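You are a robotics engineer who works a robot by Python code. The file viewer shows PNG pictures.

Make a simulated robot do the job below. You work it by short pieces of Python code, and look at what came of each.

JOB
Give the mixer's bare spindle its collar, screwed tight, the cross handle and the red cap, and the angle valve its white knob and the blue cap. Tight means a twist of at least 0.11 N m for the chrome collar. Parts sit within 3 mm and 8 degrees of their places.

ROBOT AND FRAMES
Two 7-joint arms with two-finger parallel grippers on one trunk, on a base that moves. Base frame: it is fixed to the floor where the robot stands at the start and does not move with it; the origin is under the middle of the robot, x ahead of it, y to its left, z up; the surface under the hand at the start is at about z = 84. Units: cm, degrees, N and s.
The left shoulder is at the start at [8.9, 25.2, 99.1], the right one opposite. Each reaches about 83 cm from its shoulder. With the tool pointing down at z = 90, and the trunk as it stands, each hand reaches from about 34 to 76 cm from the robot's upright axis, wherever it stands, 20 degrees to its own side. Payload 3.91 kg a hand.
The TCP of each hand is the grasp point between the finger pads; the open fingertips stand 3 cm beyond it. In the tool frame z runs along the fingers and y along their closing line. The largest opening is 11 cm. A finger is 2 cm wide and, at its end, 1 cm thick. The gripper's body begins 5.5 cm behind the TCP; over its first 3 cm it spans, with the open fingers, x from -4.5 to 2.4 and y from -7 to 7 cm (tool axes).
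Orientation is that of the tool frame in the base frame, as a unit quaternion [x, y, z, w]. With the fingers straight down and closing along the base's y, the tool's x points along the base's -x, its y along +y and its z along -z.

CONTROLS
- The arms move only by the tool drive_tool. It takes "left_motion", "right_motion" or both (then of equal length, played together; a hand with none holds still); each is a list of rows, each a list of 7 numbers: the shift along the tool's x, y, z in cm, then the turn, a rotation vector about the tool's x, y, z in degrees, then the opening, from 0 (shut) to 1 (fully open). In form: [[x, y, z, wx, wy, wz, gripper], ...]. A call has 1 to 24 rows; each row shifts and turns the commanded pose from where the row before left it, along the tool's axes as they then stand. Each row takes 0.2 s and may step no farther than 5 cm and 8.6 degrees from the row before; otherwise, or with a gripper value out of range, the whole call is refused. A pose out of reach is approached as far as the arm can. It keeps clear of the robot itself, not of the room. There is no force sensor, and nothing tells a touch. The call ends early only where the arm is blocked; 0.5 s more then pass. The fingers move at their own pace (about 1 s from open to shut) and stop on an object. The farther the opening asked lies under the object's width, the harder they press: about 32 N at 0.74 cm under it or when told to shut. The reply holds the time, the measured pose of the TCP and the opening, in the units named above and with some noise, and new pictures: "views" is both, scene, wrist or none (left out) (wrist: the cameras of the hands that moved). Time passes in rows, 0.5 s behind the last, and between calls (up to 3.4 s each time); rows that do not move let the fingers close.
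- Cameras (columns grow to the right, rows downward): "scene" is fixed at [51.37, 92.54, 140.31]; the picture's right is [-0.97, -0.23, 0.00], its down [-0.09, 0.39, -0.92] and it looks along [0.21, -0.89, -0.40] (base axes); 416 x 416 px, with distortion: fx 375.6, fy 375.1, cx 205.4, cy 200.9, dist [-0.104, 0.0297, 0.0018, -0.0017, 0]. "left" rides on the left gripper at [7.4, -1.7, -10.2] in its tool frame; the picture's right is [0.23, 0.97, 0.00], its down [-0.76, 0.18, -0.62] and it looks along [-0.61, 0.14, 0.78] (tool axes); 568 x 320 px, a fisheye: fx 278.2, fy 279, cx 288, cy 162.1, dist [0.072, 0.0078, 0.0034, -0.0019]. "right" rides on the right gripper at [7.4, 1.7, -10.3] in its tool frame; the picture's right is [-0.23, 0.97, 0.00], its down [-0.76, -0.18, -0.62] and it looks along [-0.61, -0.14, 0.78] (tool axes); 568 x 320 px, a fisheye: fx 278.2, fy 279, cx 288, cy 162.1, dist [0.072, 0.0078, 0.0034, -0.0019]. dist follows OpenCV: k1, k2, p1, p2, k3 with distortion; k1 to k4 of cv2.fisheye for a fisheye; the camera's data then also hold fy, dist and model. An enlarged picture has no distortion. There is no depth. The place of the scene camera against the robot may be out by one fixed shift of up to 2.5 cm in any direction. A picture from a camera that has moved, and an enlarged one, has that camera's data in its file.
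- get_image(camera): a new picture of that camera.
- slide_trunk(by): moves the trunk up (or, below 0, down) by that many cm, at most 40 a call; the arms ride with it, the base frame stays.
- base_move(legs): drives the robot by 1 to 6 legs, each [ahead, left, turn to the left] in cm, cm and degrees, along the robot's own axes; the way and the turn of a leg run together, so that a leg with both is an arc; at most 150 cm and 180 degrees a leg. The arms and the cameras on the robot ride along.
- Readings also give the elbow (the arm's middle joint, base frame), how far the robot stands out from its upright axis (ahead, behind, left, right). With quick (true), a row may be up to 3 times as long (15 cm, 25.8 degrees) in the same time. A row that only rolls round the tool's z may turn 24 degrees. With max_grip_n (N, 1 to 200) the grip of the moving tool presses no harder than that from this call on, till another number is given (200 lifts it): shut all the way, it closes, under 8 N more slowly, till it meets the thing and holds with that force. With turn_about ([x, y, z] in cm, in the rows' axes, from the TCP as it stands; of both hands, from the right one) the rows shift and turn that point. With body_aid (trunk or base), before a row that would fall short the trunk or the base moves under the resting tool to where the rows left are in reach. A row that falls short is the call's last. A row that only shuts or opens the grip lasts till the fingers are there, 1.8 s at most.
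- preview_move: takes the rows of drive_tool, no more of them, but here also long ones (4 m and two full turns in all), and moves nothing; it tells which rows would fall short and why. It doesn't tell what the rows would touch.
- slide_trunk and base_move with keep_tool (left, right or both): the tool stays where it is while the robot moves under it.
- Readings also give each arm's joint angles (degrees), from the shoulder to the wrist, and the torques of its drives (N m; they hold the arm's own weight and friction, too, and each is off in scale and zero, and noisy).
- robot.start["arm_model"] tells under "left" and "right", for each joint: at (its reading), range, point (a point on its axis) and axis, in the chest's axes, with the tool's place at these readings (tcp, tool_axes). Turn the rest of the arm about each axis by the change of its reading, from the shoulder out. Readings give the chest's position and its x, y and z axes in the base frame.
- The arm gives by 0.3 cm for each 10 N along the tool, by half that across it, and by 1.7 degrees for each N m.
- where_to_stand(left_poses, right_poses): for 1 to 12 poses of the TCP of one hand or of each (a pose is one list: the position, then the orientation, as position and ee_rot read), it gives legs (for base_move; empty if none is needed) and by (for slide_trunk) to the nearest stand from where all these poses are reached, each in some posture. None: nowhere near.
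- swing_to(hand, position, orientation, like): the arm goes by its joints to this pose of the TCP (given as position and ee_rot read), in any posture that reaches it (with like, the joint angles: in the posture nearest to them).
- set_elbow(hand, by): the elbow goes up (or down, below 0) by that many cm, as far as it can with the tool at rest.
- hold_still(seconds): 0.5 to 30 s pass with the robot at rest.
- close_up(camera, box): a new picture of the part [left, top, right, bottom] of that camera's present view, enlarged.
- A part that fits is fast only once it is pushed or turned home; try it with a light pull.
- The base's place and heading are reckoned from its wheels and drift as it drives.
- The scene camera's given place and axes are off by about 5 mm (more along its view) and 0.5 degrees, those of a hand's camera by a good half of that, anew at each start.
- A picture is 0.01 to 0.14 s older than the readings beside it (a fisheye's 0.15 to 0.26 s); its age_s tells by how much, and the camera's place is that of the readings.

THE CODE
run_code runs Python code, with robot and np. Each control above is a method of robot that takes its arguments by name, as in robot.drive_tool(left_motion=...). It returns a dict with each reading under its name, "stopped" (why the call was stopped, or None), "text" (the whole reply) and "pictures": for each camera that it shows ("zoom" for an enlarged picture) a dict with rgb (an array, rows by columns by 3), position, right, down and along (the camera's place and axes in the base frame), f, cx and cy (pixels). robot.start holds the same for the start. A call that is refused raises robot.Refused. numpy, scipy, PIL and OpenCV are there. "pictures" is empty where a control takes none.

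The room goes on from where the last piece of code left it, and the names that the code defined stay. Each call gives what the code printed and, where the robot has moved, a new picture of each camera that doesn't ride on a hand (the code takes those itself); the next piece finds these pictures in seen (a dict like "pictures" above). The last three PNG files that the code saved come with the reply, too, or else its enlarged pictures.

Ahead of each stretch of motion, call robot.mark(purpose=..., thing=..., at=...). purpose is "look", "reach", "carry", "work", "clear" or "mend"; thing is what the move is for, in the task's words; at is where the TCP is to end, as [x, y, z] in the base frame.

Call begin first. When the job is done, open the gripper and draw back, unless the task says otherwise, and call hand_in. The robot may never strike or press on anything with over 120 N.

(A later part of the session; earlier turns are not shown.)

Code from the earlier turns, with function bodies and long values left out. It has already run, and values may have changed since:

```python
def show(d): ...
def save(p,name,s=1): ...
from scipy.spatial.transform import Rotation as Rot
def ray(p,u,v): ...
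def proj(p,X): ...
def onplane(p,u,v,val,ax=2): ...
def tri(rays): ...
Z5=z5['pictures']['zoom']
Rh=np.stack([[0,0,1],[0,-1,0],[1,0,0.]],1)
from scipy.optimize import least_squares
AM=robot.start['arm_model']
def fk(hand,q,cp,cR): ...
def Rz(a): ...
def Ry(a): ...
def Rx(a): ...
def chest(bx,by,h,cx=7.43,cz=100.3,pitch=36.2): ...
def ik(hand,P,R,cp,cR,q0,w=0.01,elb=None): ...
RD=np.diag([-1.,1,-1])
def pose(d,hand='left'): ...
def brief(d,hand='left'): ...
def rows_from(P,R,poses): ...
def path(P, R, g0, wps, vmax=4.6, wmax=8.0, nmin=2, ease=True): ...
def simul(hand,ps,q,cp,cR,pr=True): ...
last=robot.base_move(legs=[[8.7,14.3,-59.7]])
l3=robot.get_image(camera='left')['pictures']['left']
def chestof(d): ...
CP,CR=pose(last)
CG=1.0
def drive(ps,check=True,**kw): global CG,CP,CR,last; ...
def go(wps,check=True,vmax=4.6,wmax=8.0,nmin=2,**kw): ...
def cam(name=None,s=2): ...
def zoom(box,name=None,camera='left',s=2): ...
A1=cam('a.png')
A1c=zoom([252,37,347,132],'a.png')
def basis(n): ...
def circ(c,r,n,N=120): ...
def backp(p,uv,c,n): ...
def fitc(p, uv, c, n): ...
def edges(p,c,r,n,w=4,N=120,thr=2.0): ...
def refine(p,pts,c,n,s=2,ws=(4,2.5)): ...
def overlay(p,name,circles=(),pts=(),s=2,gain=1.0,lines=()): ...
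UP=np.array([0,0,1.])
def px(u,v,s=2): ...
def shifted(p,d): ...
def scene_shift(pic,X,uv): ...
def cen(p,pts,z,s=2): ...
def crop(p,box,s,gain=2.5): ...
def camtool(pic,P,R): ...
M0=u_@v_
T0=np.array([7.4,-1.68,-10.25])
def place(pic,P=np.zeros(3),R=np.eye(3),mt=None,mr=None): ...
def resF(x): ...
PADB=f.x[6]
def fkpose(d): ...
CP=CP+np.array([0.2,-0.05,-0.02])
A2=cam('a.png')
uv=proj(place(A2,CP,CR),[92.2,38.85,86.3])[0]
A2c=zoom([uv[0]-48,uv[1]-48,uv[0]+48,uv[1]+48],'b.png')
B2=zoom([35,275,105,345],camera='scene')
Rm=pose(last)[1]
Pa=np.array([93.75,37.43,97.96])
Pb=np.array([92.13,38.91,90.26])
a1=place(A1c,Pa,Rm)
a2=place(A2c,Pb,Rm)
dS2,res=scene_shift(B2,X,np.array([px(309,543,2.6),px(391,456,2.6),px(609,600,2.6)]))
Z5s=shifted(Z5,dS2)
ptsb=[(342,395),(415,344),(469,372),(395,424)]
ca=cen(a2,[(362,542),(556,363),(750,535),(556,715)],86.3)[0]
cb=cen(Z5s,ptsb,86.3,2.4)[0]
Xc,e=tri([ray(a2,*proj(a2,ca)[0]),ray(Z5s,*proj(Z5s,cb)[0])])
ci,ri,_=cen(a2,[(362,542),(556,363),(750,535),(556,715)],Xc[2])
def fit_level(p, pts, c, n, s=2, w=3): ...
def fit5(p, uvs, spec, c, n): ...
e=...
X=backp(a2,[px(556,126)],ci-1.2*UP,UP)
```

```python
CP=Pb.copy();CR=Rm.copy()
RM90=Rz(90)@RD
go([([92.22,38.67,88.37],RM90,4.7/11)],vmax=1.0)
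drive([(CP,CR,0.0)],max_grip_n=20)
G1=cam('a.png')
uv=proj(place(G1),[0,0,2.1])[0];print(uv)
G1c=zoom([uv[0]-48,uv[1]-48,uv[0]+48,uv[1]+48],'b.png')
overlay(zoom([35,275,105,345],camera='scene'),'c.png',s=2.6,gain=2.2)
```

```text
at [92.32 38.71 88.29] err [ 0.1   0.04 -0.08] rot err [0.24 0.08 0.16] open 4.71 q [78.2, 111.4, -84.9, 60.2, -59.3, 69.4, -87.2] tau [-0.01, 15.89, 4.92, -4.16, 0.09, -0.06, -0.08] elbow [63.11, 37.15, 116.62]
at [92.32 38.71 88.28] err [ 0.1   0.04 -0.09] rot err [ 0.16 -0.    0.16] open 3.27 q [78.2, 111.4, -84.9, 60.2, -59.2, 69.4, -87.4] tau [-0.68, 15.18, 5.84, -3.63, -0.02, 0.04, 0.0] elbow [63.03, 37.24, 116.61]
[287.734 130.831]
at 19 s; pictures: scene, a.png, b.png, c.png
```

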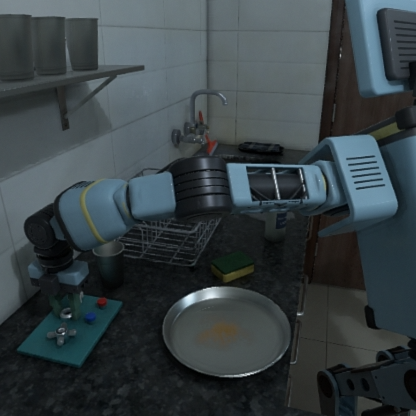

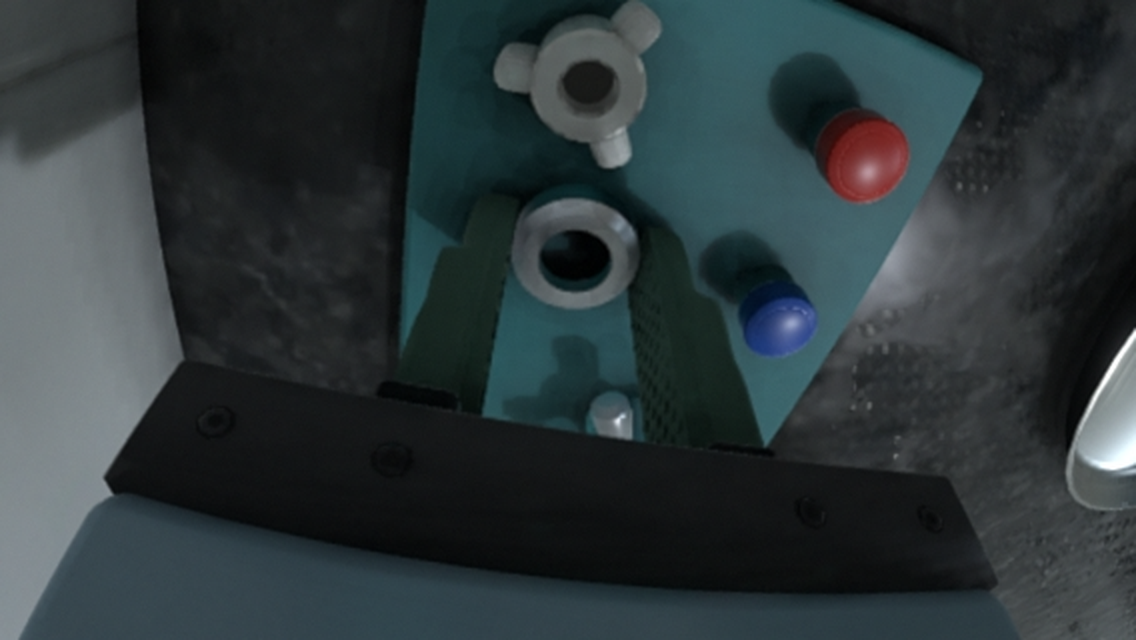

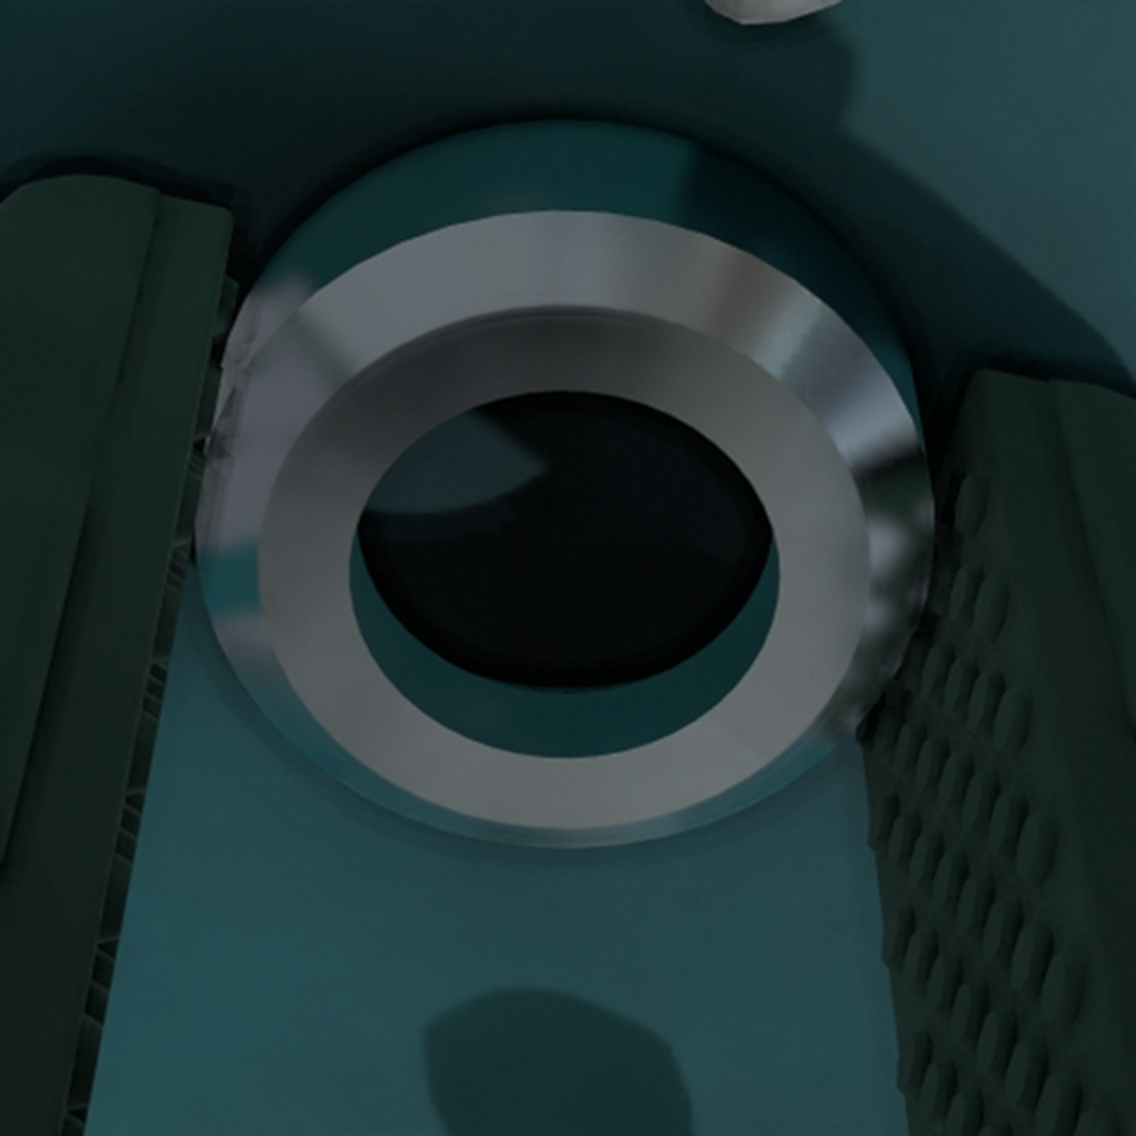

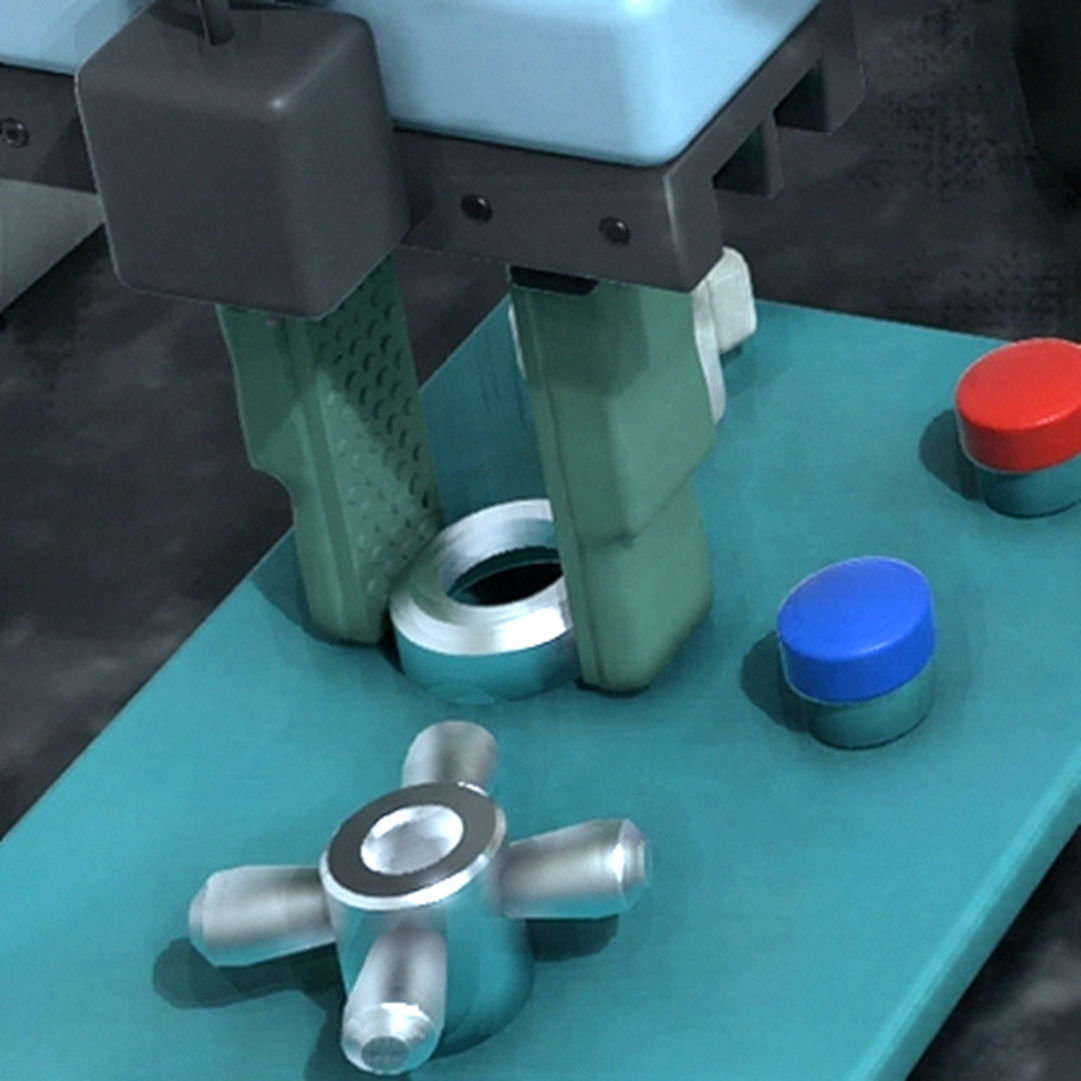

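```python
ZT=np.array([0,0,1.])
def collar_in(pic,c0=np.array([0,0,2.0]),pts=None,n=-ZT):
    g=place(pic)
    if pts is not None: c,r_,e,u1=refine(g,pts,c0,n)
    else:
        u1=edges(g,c0,0.95,n,5);c,r_,e=fitc(g,u1,c0,n);u1=edges(g,c,r_,n,2.5)
    c,nn,e=fit5(g,[u1],[(0,0.95)],c,n)
    u2=edges(g,c-0.25*nn,1.65,nn,2.5)
    return fit5(g,[u1,u2],[(0,.95),(-0.25,1.65)],c,nn)
print(collar_in(G1c,pts=[(350,572),(565,391),(779,572),(565,757)]))
for u,v in((243,0),(160,150),(100,300),(60,425)): print('edge',onplane(l3,*px(u,v),84.2))
print('bottle cap',onplane(l3,*px(310,3),103))
for u,v in((1136,145),(1000,245),(930,300)): print('wall',onplane(l3,*px(u,v),84.2))
for u,v in((312,0),(305,200),(308,350)): print('wall',onplane(A1,*px(u,v),84.2))
for u,v in((0,60),(150,140)): print('door foot',onplane(l3,*px(u,v),0))
print('far wall',onplane(l3,*px(55,455),84.2),onplane(l3,*px(100,482),84.2))
print('cup',onplane(l3,*px(1130,85),94.5))
```

```text
(array([-0.003, -0.004,  2.066]), array([ 0.002, -0.011, -1.   ]), 0.0018036880673168998)
edge [ 42.631 -19.764  84.2  ]
edge [ 41.823 -36.141  84.2  ]
edge [ 41.006 -59.597  84.2  ]
edge [ 39.3   -93.642  84.2  ]
bottle cap [ 52.416  -9.49  103.   ]
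wall [105.912  30.829  84.2  ]
wall [105.311  12.583  84.2  ]
wall [105.91    3.452  84.2  ]
wall [105.958  34.093  84.2  ]
wall [106.279  43.842  84.2  ]
wall [106.81   54.167  84.2  ]
door foot [ -50.849 -117.234   -0.   ]
door foot [   3.883 -106.913    0.   ]
far wall [  39.224 -105.2     84.2  ] [  48.197 -105.098   84.2  ]
cup [88.977 23.709 94.5  ]
at 19 s; pictures: none, as the robot has not moved
```

```python
print(last['stands out'],last['robot x, y, heading'])
gp=place(G1c);c_,r_,e_,uG=refine(gp,[(350,572),(565,391),(779,572),(565,757)],[0,0,2.05],-ZT);uG2=edges(gp,c_+0.25*ZT,1.65,-ZT,2.5)
def resF2(x):
    e=resF(x[:8]);mt=T0+x[:3];mr=Rot.from_rotvec(np.radians(x[3:6])).as_matrix()@M0
    g=place(G1c,mt=mt,mr=mr);c=np.array([x[8],0,x[9]]);n=np.array([np.radians(x[10]),0,-1.])
    e1=np.linalg.norm(backp(g,uG[::4],c,n)-c,axis=1)-0.95
    c2=c-0.25*n;e2=np.linalg.norm(backp(g,uG2[::4],c2,n)-c2,axis=1)-1.65
    return np.r_[e,e1/0.002,e2/0.004,x[10]/0.2]
f=least_squares(resF2,np.r_[np.zeros(8),0,2.05,0],loss='soft_l1');print(f.x,f.fun[:22].round(1))
MT=T0+f.x[:3];MR=Rot.from_rotvec(np.radians(f.x[3:6])).as_matrix()@M0;PADB=f.x[6]
print(collar_in(G1c,pts=[(350,572),(565,391),(779,572),(565,757)]))
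def chest2(bx,by,h): return chest(bx,by,h,5.4,111.42,29.4)
RW=Rz(-2.5)@Rh
def roll(R,a): return R@Rz(a)
for by in(-50,-56):
  cp,cR=chest2(11.3,by,-58.5)
  for elb in(100,106,112,118,124):
    for q0 in([100,40,-95,70,-5,-80,-70],[120,35,-130,70,-160,80,120]):
        q,e,pts=ik('left',np.array([88,-84,97.]),RW,cp,cR,np.array(q0,float),elb=elb);print(by,q.round(0),round(e,2),pts[3].round(0))
```

```text
[33.6, 30.2, 89.1, 47.5] [14.09, 7.54, -58.6]
[-0.008  0.025  0.228  0.217  0.001 -0.062  0.082 -0.027  0.03   1.993
  0.021] [ 4.1  1.8  1.1  0.7  2.3  3.1  0.4 -1.6 -0.4 -3.9 -1.2 -0.1  0.2  0.7
 -0.   0.1  0.9  0.9  0.  -0.2  1.  -1.4]
(array([0.029, 0.   , 1.995]), array([ 0.003, -0.001, -1.   ]), 0.0017639437102733302)
-50 [ 94.  43. -72.  78. -18. -89. -86.] 0.0 [ 67. -53. 100.]
-50 [ 128.   38. -131.   78. -164.   89.  123.] 0.03 [ 67. -57. 113.]
-50 [ 111.   44. -100.   78.   -3.  -91.  -73.] 0.0 [ 68. -54. 106.]
-50 [ 128.   38. -131.   78. -164.   89.  123.] 0.02 [ 67. -57. 113.]
-50 [ 126.   39. -127.   78.   13.  -90.  -60.] 0.0 [ 67. -56. 112.]
-50 [ 129.   38. -131.   78. -164.   89.  123.] 0.0 [ 67. -57. 113.]
-50 [ 136.   31. -147.   78.   27.  -86.  -48.] 0.0 [ 65. -59. 116.]
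-50 [ 136.   31. -147.   78. -153.   86.  132.] 0.0 [ 65. -59. 116.]
-50 [ 136.   31. -147.   78.   27.  -86.  -48.] 0.02 [ 65. -59. 116.]
-50 [ 136.   31. -147.   78. -153.   86.  132.] 0.02 [ 65. -59. 116.]
-56 [ 89.  53. -69.  91. -18. -91. -86.] 0.0 [ 68. -52. 100.]
-56 [ 136.   44. -141.   91. -164.   92.  129.] 0.04 [ 68. -59. 116.]
-56 [109.  55. -98.  91.  -6. -94. -74.] 0.0 [ 69. -54. 106.]
-56 [ 136.   44. -141.   91. -164.   92.  129.] 0.03 [ 68. -59. 116.]
-56 [ 127.   50. -126.   91.    7.  -94.  -60.] 0.0 [ 69. -56. 112.]
-56 [ 137.   44. -142.   91. -164.   92.  129.] 0.01 [ 68. -59. 116.]
-56 [ 139.   42. -147.   91.   19.  -91.  -48.] 0.0 [ 68. -60. 117.]
-56 [ 139.   41. -147.   91. -161.   91.  132.] 0.0 [ 68. -60. 117.]
-56 [ 139.   42. -147.   91.   19.  -91.  -48.] 0.01 [ 68. -60. 117.]
-56 [ 139.   42. -147.   91. -161.   91.  132.] 0.01 [ 68. -60. 117.]
at 19 s; pictures: none, as the robot has not moved
```

```python
rgL=np.array(AM['left']['range'])
def bestq(P,R,cp,cR,q0):
    def f(q):
        p,Rr,pts=fk('left',q,cp,cR)
        m=np.minimum(q-rgL[:,0],rgL[:,1]-q)[:6]
        return np.r_[p-P,30*Rot.from_matrix(Rr@R.T).as_rotvec(),0.3/(np.maximum(m,0)+3)]
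    s=least_squares(f,np.array(q0,float),bounds=(rgL[:,0],rgL[:,1]));q=s.x
    return q,np.linalg.norm(s.fun[:6]),np.minimum(q-rgL[:,0],rgL[:,1]-q)[:6].min(),fk('left',q,cp,cR)[2][3]
for nm,Ps,bys in(('mix',([78,-84,97.],[92,-84,97.]),(-42,-48,-54,-60)),('valve',([82,-99,96.],[95,-99,96.]),(-58,-62,-66))):
  for by in bys:
    cp,cR=chest2(11.3,by,-58.5)
    for P_ in Ps:
        for br,q0 in(('B',[130,35,-135,70,-158,80,120]),):
            q,e,m,el=bestq(np.array(P_),RW,cp,cR,q0);print(nm,by,P_[0],br,q.round(0),round(e,2),'margin',round(m),el.round(0))
```

```text
mix -42 78 B [ 129.   20. -134.   73. -151.   97.  125.] 0.0 margin 13 [ 61. -57. 114.]
mix -42 92 B [ 121.   20. -135.   42. -153.   70.  118.] 0.0 margin 11 [ 61. -57. 109.]
mix -48 78 B [ 133.   28. -137.   89. -154.  103.  130.] 0.0 margin 10 [ 64. -59. 116.]
mix -48 92 B [ 129.   31. -139.   64. -157.   78.  125.] 0.0 margin 7 [ 65. -58. 113.]
mix -54 78 B [ 137.   37. -140.  103. -157.  107.  133.] 0.0 margin 7 [ 66. -61. 117.]
mix -54 92 B [ 135.   40. -143.   79. -161.   83.  129.] 0.0 margin 3 [ 67. -59. 115.]
mix -60 78 B [ 141.   45. -144.  114. -162.  110.  135.] 0.0 margin 2 [ 68. -62. 117.]
mix -60 92 B [ 140.   48. -147.   90. -164.   86.  130.] 0.99 margin 0 [ 69. -60. 116.]
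valve -58 82 B [ 127.   22. -135.   69. -153.   91.  125.] 0.0 margin 11 [ 62. -72. 113.]
valve -58 95 B [ 117.   19. -135.   31. -153.   63.  117.] 0.0 margin 11 [ 61. -74. 107.]
valve -62 82 B [ 131.   28. -137.   81. -155.   95.  128.] 0.0 margin 9 [ 64. -73. 114.]
valve -62 95 B [ 124.   28. -138.   51. -156.   71.  123.] 0.0 margin 8 [ 64. -74. 110.]
valve -66 82 B [ 134.   34. -139.   90. -157.   98.  131.] 0.0 margin 7 [ 66. -74. 115.]
valve -66 95 B [ 128.   35. -141.   64. -159.   75.  127.] 0.0 margin 5 [ 66. -74. 113.]
at 19 s; pictures: none, as the robot has not moved
```

```python
def ori(yaw,pitch,rl): return Rz(yaw)@Ry(-pitch)@RD@Rz(rl)
def carry_path(P0,rl0,rl1,end=(73,-27,113.),g=0.0):
    P0=np.array(P0,float)
    return [(P0+[0,0,5.],ori(0,0,rl0),g),(np.array([P0[0]-4,P0[1]-5,102.]),ori(0,5,rl0+(rl1-rl0)*0.12),g),(np.array([82,10,110.]),ori(-8,40,rl0+(rl1-rl0)*0.55),g),(np.array(end,float),ori(-15,85,rl1),g)]
ps=path(CP,CR,CG,carry_path(CP,-90,-200),vmax=4.9,wmax=8.4)
print(len(ps),robot.preview_move(left_motion=rows_from(CP,CR,ps[:24]))['text'])
o=simul('left',ps,np.array(last['left_joint angles']),*chestof(last))
```

```text
19 every row is in reach
[92. 39. 91.] [ 77. 114. -81.  61. -60.  72. -87.] 0.0 elbow [ 62.  38. 118.]
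[92. 38. 96.] [ 75. 118. -74.  64. -61.  76. -82.] 0.0 elbow [ 61.  38. 120.]
[90. 36. 99.] [ 73. 124. -70.  74. -61.  75. -72.] 0.0 elbow [ 59.  39. 123.]
[ 88.  33. 102.] [ 72. 130. -66.  84. -60.  73. -60.] 0.0 elbow [ 56.  39. 126.]
[ 87.  30. 104.] [ 72. 135. -64.  92. -60.  68. -49.] 0.0 elbow [ 54.  40. 127.]
[ 86.  27. 106.] [ 71. 139. -61. 100. -61.  62. -37.] 0.0 elbow [ 52.  40. 129.]
[ 85.  23. 107.] [ 69. 142. -57. 108. -62.  55. -23.] 0.0 elbow [ 51.  39. 130.]
[ 84.  19. 108.] [ 65. 145. -53. 115. -66.  48.  -8.] 0.0 elbow [ 50.  37. 133.]
[ 83.  15. 109.] [ 61. 147. -48. 121. -73.  43.  12.] 0.0 elbow [ 50.  36. 134.]
[ 82.  11. 110.] [ 57. 147. -41. 126. -85.  42.  35.] 0.0 elbow [ 51.  34. 135.]
[ 81.   7. 110.] [ 54. 146. -34. 130. -95.  43.  55.] 0.0 elbow [ 52.  33. 136.]
[ 80.   3. 111.] [  51.  143.  -26.  133. -106.   46.   74.] 0.0 elbow [ 54.  32. 135.]
[ 79.  -2. 112.] [  45.  139.  -17.  135. -115.   53.   92.] 0.0 elbow [ 56.  30. 135.]
[ 78.  -6. 112.] [  35.  138.   -6.  135. -122.   60.  108.] 0.0 elbow [ 59.  26. 135.]
[ 77. -11. 112.] [  23.  141.    5.  133. -127.   66.  122.] 0.0 elbow [ 60.  21. 136.]
[ 76. -16. 113.] [  13.  146.   13.  130. -130.   72.  135.] 0.0 elbow [ 60.  15. 136.]
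[ 75. -20. 113.] [   1.  147.   24.  124. -133.   83.  140.] 0.0 elbow [ 62.  10. 134.]
[ 73. -25. 113.] [ -12.  147.   37.  117. -138.   94.  141.] 0.0 elbow [ 64.   6. 131.]
[ 73. -27. 113.] [ -18.  147.   44.  113. -142.   98.  140.] 0.0 elbow [ 65.   4. 128.]
at 19 s; pictures: scene
```

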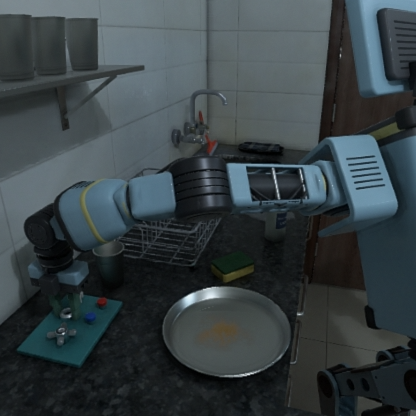

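```python
cpm,cRm=chestof(last)
def jpath(qa,qb,cp,cR,n=11):
    for t in np.linspace(0,1,n):
        p,r_,pts=fk('left',qa+(qb-qa)*t,cp,cR)
        print(round(t,1),'tcp',p.round(),'z',r_[:,2].round(2),'cam',(p+r_@T0).round(),'wrist',pts[5].round(),'elbow',pts[3].round())
qa=ik('left',np.array([89,36,99.]),ori(0,0,-90),cpm,cRm,np.array(last['left_joint angles']))[0];print(qa.round())
for end,o_ in(([73,-30,113.],ori(-20,80,-200)),([73,-33,112.],ori(-15,85,-200))):
    qb,e,m,el=bestq(np.array(end),o_,cpm,cRm,[130,35,-135,90,-150,80,150]);print(qb.round(),e,m,el)
    jpath(qa,qb,cpm,cRm)
```

```text
[ 73. 124. -70.  74. -60.  78. -80.]
[ 151.   39. -120.  109. -147.   97.  127.] 3.660259851512411e-05 16.91251445847618 [ 67.842   3.725 123.503]
0.0 tcp [89. 36. 99.] z [ 0. -0. -1.] cam [ 91.  29. 109.] wrist [ 89.  36. 118.] elbow [ 59.  39. 123.]
0.1 tcp [88. 31. 92.] z [-0.1   0.03 -0.99] cam [ 92.  24. 102.] wrist [ 90.  31. 111.] elbow [ 61.  38. 118.]
0.2 tcp [88. 25. 87.] z [-0.15  0.09 -0.99] cam [93. 18. 96.] wrist [ 91.  24. 105.] elbow [ 64.  37. 114.]
0.3 tcp [88. 18. 84.] z [-0.12  0.15 -0.98] cam [94. 11. 92.] wrist [ 90.  15. 102.] elbow [ 67.  34. 111.]
0.4 tcp [87. 10. 83.] z [-0.02  0.21 -0.98] cam [93.  3. 92.] wrist [ 88.   6. 101.] elbow [ 69.  30. 110.]
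0.5 tcp [87.  2. 84.] z [ 0.14  0.23 -0.96] cam [92. -4. 94.] wrist [ 84.  -2. 102.] elbow [ 71.  25. 109.]
0.6 tcp [86. -6. 87.] z [ 0.34  0.2  -0.92] cam [ 89. -11.  98.] wrist [ 80.  -9. 105.] elbow [ 72.  20. 110.]
0.7 tcp [ 85. -13.  92.] z [ 0.55  0.11 -0.82] cam [ 85. -17. 104.] wrist [ 74. -15. 108.] elbow [ 73.  15. 112.]
0.8 tcp [ 82. -20.  98.] z [ 0.75 -0.02 -0.67] cam [ 80. -21. 111.] wrist [ 68. -20. 111.] elbow [ 72.  11. 115.]
0.9 tcp [ 78. -26. 106.] z [ 0.88 -0.18 -0.44] cam [ 73. -23. 117.] wrist [ 62. -22. 114.] elbow [ 70.   7. 119.]
1.0 tcp [ 73. -30. 113.] z [ 0.93 -0.34 -0.17] cam [ 66. -23. 121.] wrist [ 55. -24. 116.] elbow [ 68.   4. 124.]
[ 150.   29. -126.  100. -146.   98.  134.] 3.818495419930525e-05 16.57675844409627 [ 65.058  -1.055 124.357]
0.0 tcp [89. 36. 99.] z [ 0. -0. -1.] cam [ 91.  29. 109.] wrist [ 89.  36. 118.] elbow [ 59.  39. 123.]
0.1 tcp [88. 31. 91.] z [-0.12  0.04 -0.99] cam [ 93.  24. 101.] wrist [ 91.  31. 110.] elbow [ 62.  38. 118.]
0.2 tcp [88. 25. 85.] z [-0.17  0.1  -0.98] cam [94. 18. 94.] wrist [ 91.  23. 104.] elbow [ 65.  36. 114.]
0.3 tcp [88. 18. 82.] z [-0.16  0.18 -0.97] cam [94. 10. 90.] wrist [ 90.  14. 100.] elbow [ 68.  32. 111.]
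0.4 tcp [87. 10. 81.] z [-0.06  0.26 -0.96] cam [94.  2. 89.] wrist [88.  5. 99.] elbow [ 70.  28. 109.]
0.5 tcp [87.  1. 82.] z [ 0.11  0.3  -0.95] cam [92. -6. 91.] wrist [ 85.  -4. 100.] elbow [ 72.  22. 108.]
0.6 tcp [86. -7. 85.] z [ 0.33  0.28 -0.9 ] cam [ 89. -13.  96.] wrist [ 80. -12. 102.] elbow [ 73.  17. 110.]
0.7 tcp [ 85. -15.  90.] z [ 0.57  0.2  -0.8 ] cam [ 85. -19. 102.] wrist [ 74. -19. 105.] elbow [ 72.  11. 112.]
0.8 tcp [ 82. -22.  96.] z [ 0.78  0.07 -0.63] cam [ 79. -24. 109.] wrist [ 68. -24. 108.] elbow [ 71.   6. 116.]
0.9 tcp [ 78. -28. 104.] z [ 0.92 -0.09 -0.38] cam [ 72. -26. 115.] wrist [ 61. -27. 111.] elbow [ 69.   2. 120.]
1.0 tcp [ 73. -33. 112.] z [ 0.96 -0.26 -0.09] cam [ 65. -27. 119.] wrist [ 55. -28. 114.] elbow [ 65.  -1. 124.]
at 19 s; pictures: none, as the robot has not moved
```

```python
for h in(-58.5,-70,-80):
 for nm,Ps,bys in(('mix',([80,-84,97.],[92,-84,97.]),(-48,-54,-60)),('valve',([84,-99,96.],[95,-99,96.]),(-60,-66))):
  for by in bys:
    cp,cR=chest2(11.0,by,h)
    for P_ in Ps:
        q,e,m,el=bestq(np.array(P_),RW,cp,cR,[-35,140,35,80,-150,85,125]);print(h,nm,by,P_[0],q.round(0),round(e,2),'margin',round(m),el.round(0))
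 cp,cR=chest2(14,9,h)
 for P_ in([93.2,34,88.5],[89,45.4,89]):
    q,e,m,el=bestq(np.array(P_),ori(0,0,-90),cp,cR,[70,115,-80,60,-60,70,-87]);print(h,'mat',q.round(0),round(e,2),'margin',round(m),el.round(0))
```

```text
-58.5 mix -48 80 [ -52.  146.   52.   86. -162.  101.  123.] 0.0 margin 1 [ 65. -57. 113.]
-58.5 mix -48 92 [ -54.  146.   49.   63. -162.   79.  121.] 0.0 margin 1 [ 65. -57. 112.]
-58.5 mix -54 80 [ -43.  142.   39.  100. -158.  103.  132.] 0.0 margin 5 [ 66. -60. 117.]
-58.5 mix -54 92 [ -43.  142.   32.   79. -158.   81.  132.] 0.0 margin 5 [ 67. -60. 116.]
-58.5 mix -60 80 [ -34.  140.   26.  111. -156.  104.  141.] 0.0 margin 7 [ 67. -63. 120.]
-58.5 mix -60 92 [ -34.  140.   17.   90. -158.   82.  141.] 0.0 margin 6 [ 67. -63. 120.]
-58.5 valve -60 84 [ -56.  147.   56.   76. -164.   92.  119.] 1.44 margin 0 [ 65. -70. 111.]
-58.5 valve -60 95 [ -58.  147.   54.   55. -164.   71.  117.] 2.47 margin 0 [ 65. -69. 110.]
-58.5 valve -66 84 [ -48.  144.   43.   86. -160.   95.  128.] 0.0 margin 3 [ 66. -73. 114.]
-58.5 valve -66 95 [ -52.  145.   41.   63. -160.   74.  126.] 0.0 margin 2 [ 66. -74. 112.]
-58.5 mat [ 52. 112. -69.  66. -49.  62. -83.] 0.0 margin 35 [ 65.  35. 120.]
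-58.5 mat [  38.  117.  -89.   63.  -12.   56. -114.] 0.0 margin 30 [ 65.  34. 123.]
-70 mix -48 80 [ -36.  137.   28.   99. -152.  102.  137.] 0.0 margin 10 [ 66. -61. 118.]
-70 mix -48 92 [ -38.  137.   20.   79. -153.   80.  136.] 0.0 margin 10 [ 66. -61. 117.]
-70 mix -54 80 [ -27.  136.   14.  111. -151.  102.  146.] 0.0 margin 11 [ 66. -65. 121.]
-70 mix -54 92 [ -28.  135.    5.   91. -153.   81.  145.] 0.0 margin 11 [ 66. -65. 121.]
-70 mix -60 80 [ -19.  136.    1.  120. -152.  103.  154.] 0.0 margin 11 [ 66. -69. 124.]
-70 mix -60 92 [ -20.  136.   -9.  100. -155.   81.  155.] 0.0 margin 9 [ 66. -69. 123.]
-70 valve -60 84 [ -42.  138.   31.   86. -153.   94.  133.] 0.0 margin 9 [ 66. -75. 116.]
-70 valve -60 95 [ -47.  138.   28.   63. -153.   73.  131.] 0.0 margin 9 [ 66. -75. 114.]
-70 valve -66 84 [ -33.  136.   18.   99. -152.   95.  142.] 0.0 margin 11 [ 66. -78. 119.]
-70 valve -66 95 [ -37.  136.   12.   78. -153.   75.  141.] 0.0 margin 11 [ 66. -78. 118.]
-70 mat [  23.  116.  -96.   62.   14.   56. -121.] 0.0 margin 31 [ 70.  21. 122.]
-70 mat [  73.  121. -120.   53.  -18.   61. -117.] 0.0 margin 26 [ 64.  32. 120.]
-80 mix -48 80 [ -22.  133.    4.  108. -146.  100.  148.] 0.0 margin 14 [ 64. -66. 122.]
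-80 mix -48 92 [ -24.  131.   -4.   88. -149.   78.  147.] 0.0 margin 15 [ 65. -65. 121.]
-80 mix -54 80 [ -14.  133.   -9.  118. -148.  100.  157.] 0.0 margin 14 [ 64. -70. 125.]
-80 mix -54 92 [ -17.  133.  -18.   98. -151.   78.  156.] 0.0 margin 13 [ 65. -70. 124.]
-80 mix -60 80 [  -9.  134.  -21.  126. -151.  100.  165.] 0.0 margin 13 [ 64. -74. 126.]
-80 mix -60 92 [ -13.  135.  -31.  106. -154.   78.  167.] 0.0 margin 10 [ 64. -75. 125.]
-80 valve -60 84 [ -28.  132.    8.   96. -148.   93.  144.] 0.0 margin 15 [ 65. -79. 120.]
-80 valve -60 95 [ -34.  132.    3.   74. -148.   72.  143.] 0.0 margin 15 [ 65. -79. 118.]
-80 valve -66 84 [ -19.  132.   -5.  107. -149.   93.  153.] 0.0 margin 15 [ 65. -83. 123.]
-80 valve -66 95 [ -25.  132.  -12.   86. -150.   73.  153.] 0.0 margin 14 [ 65. -83. 121.]
-80 mat [  82.  124. -121.   53.  -28.   62. -105.] 0.0 margin 23 [ 66.  25. 119.]
-80 mat [ 104.  132. -123.   36.  -47.   75. -115.] 0.0 margin 15 [ 63.  31. 114.]
at 19 s; pictures: none, as the robot has not moved
```

```python
wps=[(CP+[0,0,5.],ori(0,0,-90),0),(np.array([89.5,33,102.]),ori(0,5,-102),0),(np.array([85,13,110.]),ori(-3,38,-150),0),(np.array([80,-10,113.]),ori(-8,78,-200),0)]
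ps=path(CP,CR,CG,wps,vmax=4.6,wmax=8.0)
print(len(ps),robot.preview_move(left_motion=rows_from(CP,CR,ps[:24]))['text'])
o=simul('left',ps,np.array(last['left_joint angles']),*chestof(last))
```

```text
20 every row is in reach
[92. 39. 91.] [ 77. 113. -81.  61. -60.  72. -87.] 0.0 elbow [ 62.  38. 118.]
[92. 38. 95.] [ 75. 117. -75.  63. -61.  76. -84.] 0.0 elbow [ 61.  38. 120.]
[91. 36. 99.] [ 73. 122. -70.  71. -61.  76. -74.] 0.0 elbow [ 60.  38. 122.]
[ 90.  33. 102.] [ 71. 127. -65.  79. -61.  75. -64.] 0.0 elbow [ 58.  39. 125.]
[ 89.  31. 104.] [ 71. 130. -62.  86. -61.  71. -53.] 0.0 elbow [ 56.  39. 126.]
[ 88.  28. 105.] [ 70. 134. -60.  92. -61.  67. -42.] 0.0 elbow [ 55.  39. 127.]
[ 87.  25. 106.] [ 69. 136. -58.  99. -62.  61. -31.] 0.0 elbow [ 54.  39. 129.]
[ 87.  23. 107.] [ 67. 139. -55. 104. -64.  56. -19.] 0.0 elbow [ 53.  38. 130.]
[ 86.  20. 108.] [ 63. 142. -52. 110. -67.  50.  -5.] 0.0 elbow [ 52.  37. 132.]
[ 86.  17. 109.] [ 58. 145. -48. 115. -71.  44.  10.] 0.0 elbow [ 51.  35. 134.]
[ 85.  14. 110.] [ 54. 147. -44. 119. -79.  42.  28.] 0.0 elbow [ 51.  33. 136.]
[ 85.  11. 110.] [ 53. 147. -40. 122. -88.  41.  45.] 0.0 elbow [ 52.  32. 136.]
[ 84.   8. 111.] [ 52. 146. -37. 126. -97.  41.  62.] 0.0 elbow [ 52.  32. 136.]
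[ 83.   6. 111.] [  52.  144.  -32.  129. -107.   44.   78.] 0.0 elbow [ 53.  32. 135.]
[ 83.   3. 112.] [  50.  140.  -26.  131. -116.   50.   93.] 0.0 elbow [ 55.  32. 134.]
[ 82.  -0. 112.] [  46.  137.  -20.  133. -124.   58.  106.] 0.0 elbow [ 57.  30. 134.]
[ 82.  -3. 113.] [  38.  134.  -12.  134. -129.   65.  118.] 0.0 elbow [ 60.  28. 133.]
[ 81.  -6. 113.] [  29.  135.   -4.  133. -134.   73.  130.] 0.0 elbow [ 61.  25. 134.]
[ 80.  -9. 113.] [  19.  137.    4.  132. -136.   80.  141.] 0.0 elbow [ 62.  20. 134.]
[ 80. -10. 113.] [  15.  138.    7.  131. -137.   83.  146.] 0.0 elbow [ 63.  18. 134.]
at 19 s; pictures: scene
```

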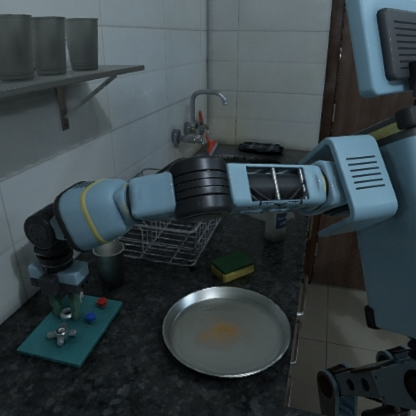

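```python
robot.mark(purpose='carry',thing='chrome collar',at=[80,-10,113])
drive(ps)
G2=cam('a.png');G2c=zoom([240,83,336,179])
print(collar_in(G2c,c0=np.array([0.03,0,2.0])))
print(last['text'])
```

```text
at [ 79.91  -9.88 112.76] err [-0.09  0.12 -0.24] rot err [ 0.1   0.04 -0.1 ] open 3.26 q [10.7, 126.2, 16.5, 130.7, -142.0, 91.1, 136.3] tau [11.14, 9.46, 5.94, -3.19, -1.02, 0.35, -0.08] elbow [66.27, 20.92, 129.02]
(array([ 0.03 , -0.004,  1.991]), array([ 0.002, -0.001, -1.   ]), 0.0011076215561711678)
clock: 23.7
left_position: [79.91, -9.88, 112.76]
left_ee_rot: [0.773, 0.08, 0.61, 0.152]
left_opening: 3.26
left_joint angles: [10.7, 126.2, 16.5, 130.7, -142.0, 91.1, 136.3]
left_joint torques: [11.14, 9.46, 5.94, -3.19, -1.02, 0.35, -0.08]
left_elbow: [66.27, 20.92, 129.02]
right_position: [-16.57, -13.19, 35.76]
right_ee_rot: [0.699, 0.715, 0.0, 0.003]
right_opening: 10.99
right_joint angles: [-4.0, 28.5, -26.6, 65.2, -163.9, 23.4, -127.0]
right_joint torques: [-7.37, 5.24, 0.51, 0.9, 0.01, -0.13, -0.01]
right_elbow: [-23.98, -6.98, 84.0]
left joints allow a turn about the tool's z of: [320.0, -50.0]
trunk travel left (down, up): [-36.9, 14.5]
robot x, y, heading: [14.09, 7.54, -58.6]
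stands out: [53.4, 30.1, 59.7, 47.4]
chest position: [16.58, 3.22, 111.43]
chest axes: [[0.4521, -0.7455, -0.4898], [0.855, 0.5186, -0.0001], [0.2541, -0.4187, 0.8719]]
at 24 s; pictures: scene, a.png
```

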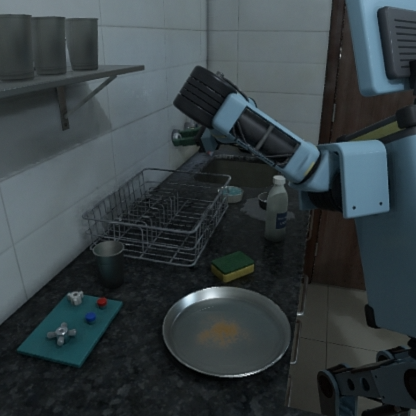

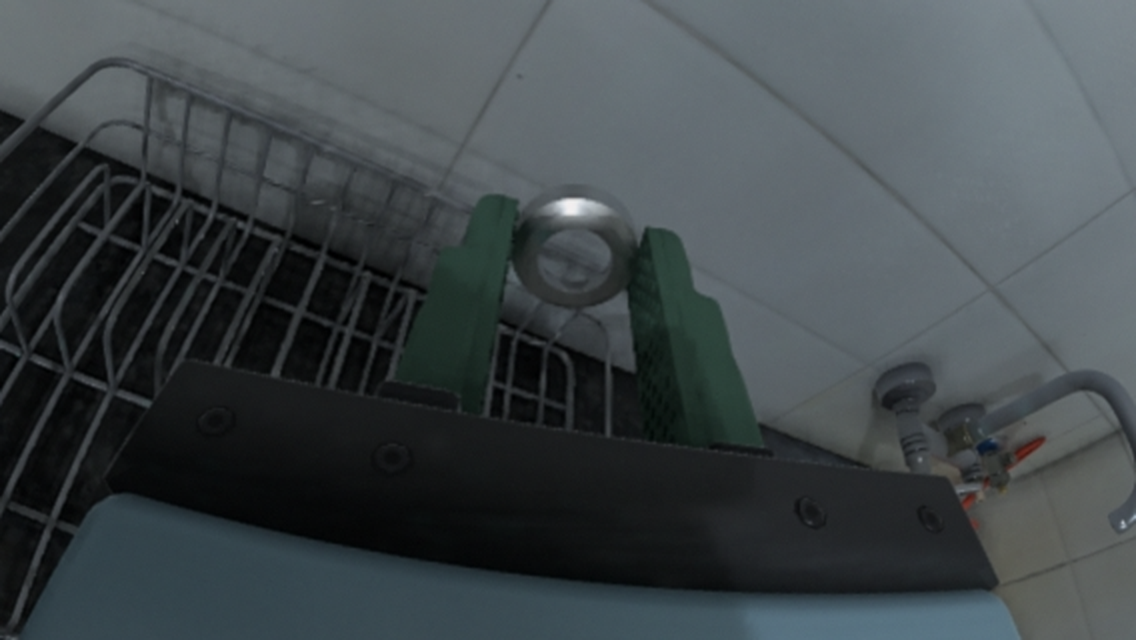

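```python
g=place(G2,*pose(last))
for y in(-70,-76,-82): print('nozzle',onplane(g,*px(1119,522),y,1),'flange',onplane(g,*px(905,385),y+7.5,1),'spindle',onplane(g,*px(963,490),y-7.5,1))
def leg_to(x,y,h,d=None):
    d=d or last;x0,y0,h0=d['robot x, y, heading'];th=h-h0
    v=Rz(-(h0+th/2))@np.array([x-x0,y-y0,0]);v/=np.sinc(np.radians(th)/2/np.pi)
    return [float(v[0]),float(v[1]),float(th)]
print(leg_to(11.4,-50,-70))
print(Rz(-11.4)@(CP-[14.09,7.54,0])+[11.4,-50,0])
```

```text
nozzle [ 79.971 -70.    113.425] flange [100.956 -62.5    98.966] spindle [ 91.309 -77.5    96.322]
nozzle [ 80.693 -76.    112.72 ] flange [103.95 -68.5   96.67] spindle [ 92.891 -83.5    94.281]
nozzle [ 81.416 -82.    112.015] flange [106.943 -74.5    94.374] spindle [ 94.473 -89.5    92.24 ]
[50.765124683757456, -27.421850970922577, -11.399999999999999]
[ 72.543 -80.222 113.   ]
at 24 s; pictures: none, as the robot has not moved
```

```python
def base_to(x,y,h):
    global last,CP,CR
    leg=leg_to(x,y,h)
    last=robot.base_move(legs=[leg])
    CP,CR=pose(last)
    print(last['stopped'],last['robot x, y, heading'],CP,last['left_joint angles'],last['left_opening'])
    if last['stopped'] or 'bump' in last['text']: print(last['text'])
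robot.mark(purpose='carry',thing='chrome collar',at=[71.5,-80,113])
base_to(10.4,-50,-70)
H1=cam('a.png');dH1=last
print(CP,fkpose(last)[0],H1['position']-CR@T0)
```

```text
None [9.6, -49.16, -70.0] [ 71.12 -79.66 112.76] [10.6, 126.3, 16.5, 130.6, -142.0, 91.1, 136.4] 3.26
[ 71.12 -79.66 112.76] [ 71.127 -79.707 112.78 ] [ 71.206 -79.738 112.819]
at 27 s; pictures: scene, a.png
```

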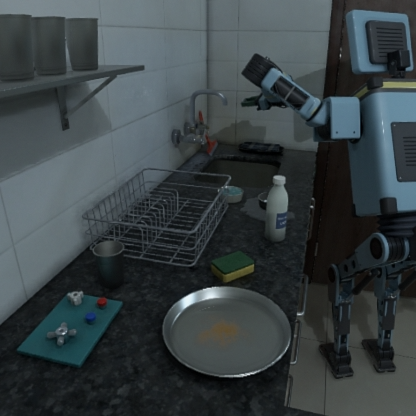

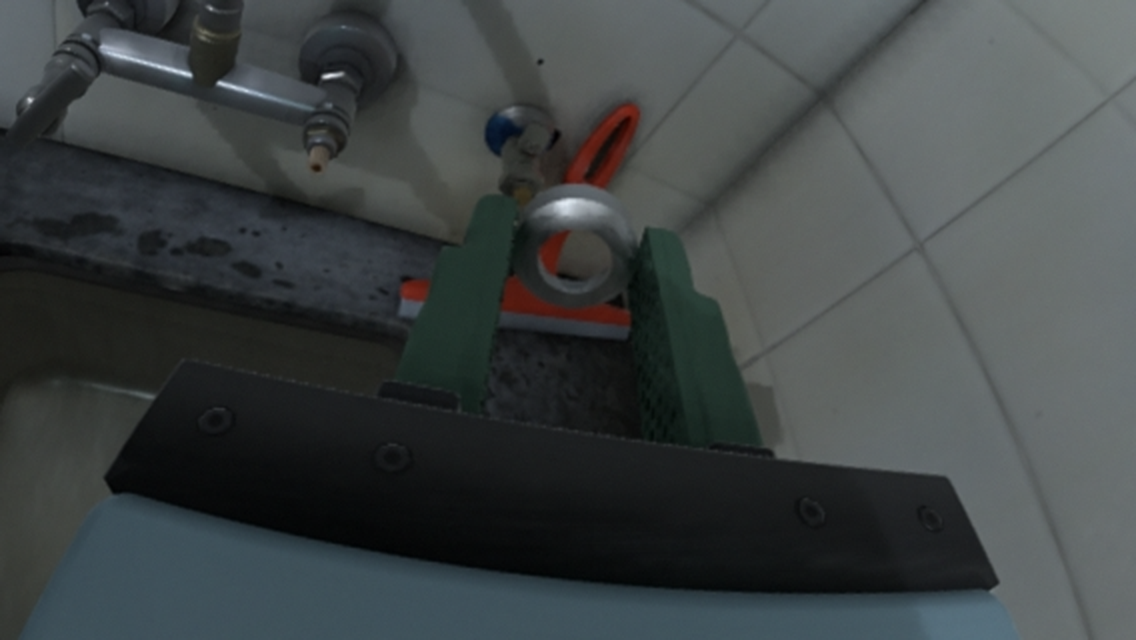

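```python
PH1=np.array([71.14,-79.7,112.78]);RH1=CR.copy()
H1m=zoom([125,5,205,95],'a.png');H1v=zoom([225,40,305,120],'b.png')
H1b=zoom([0,0,200,100])
S1=zoom([185,75,265,155],camera='scene');overlay(S1,'c.png',s=2.6,gain=2)
```

```text
at 27 s; pictures: a.png, b.png, c.png
```

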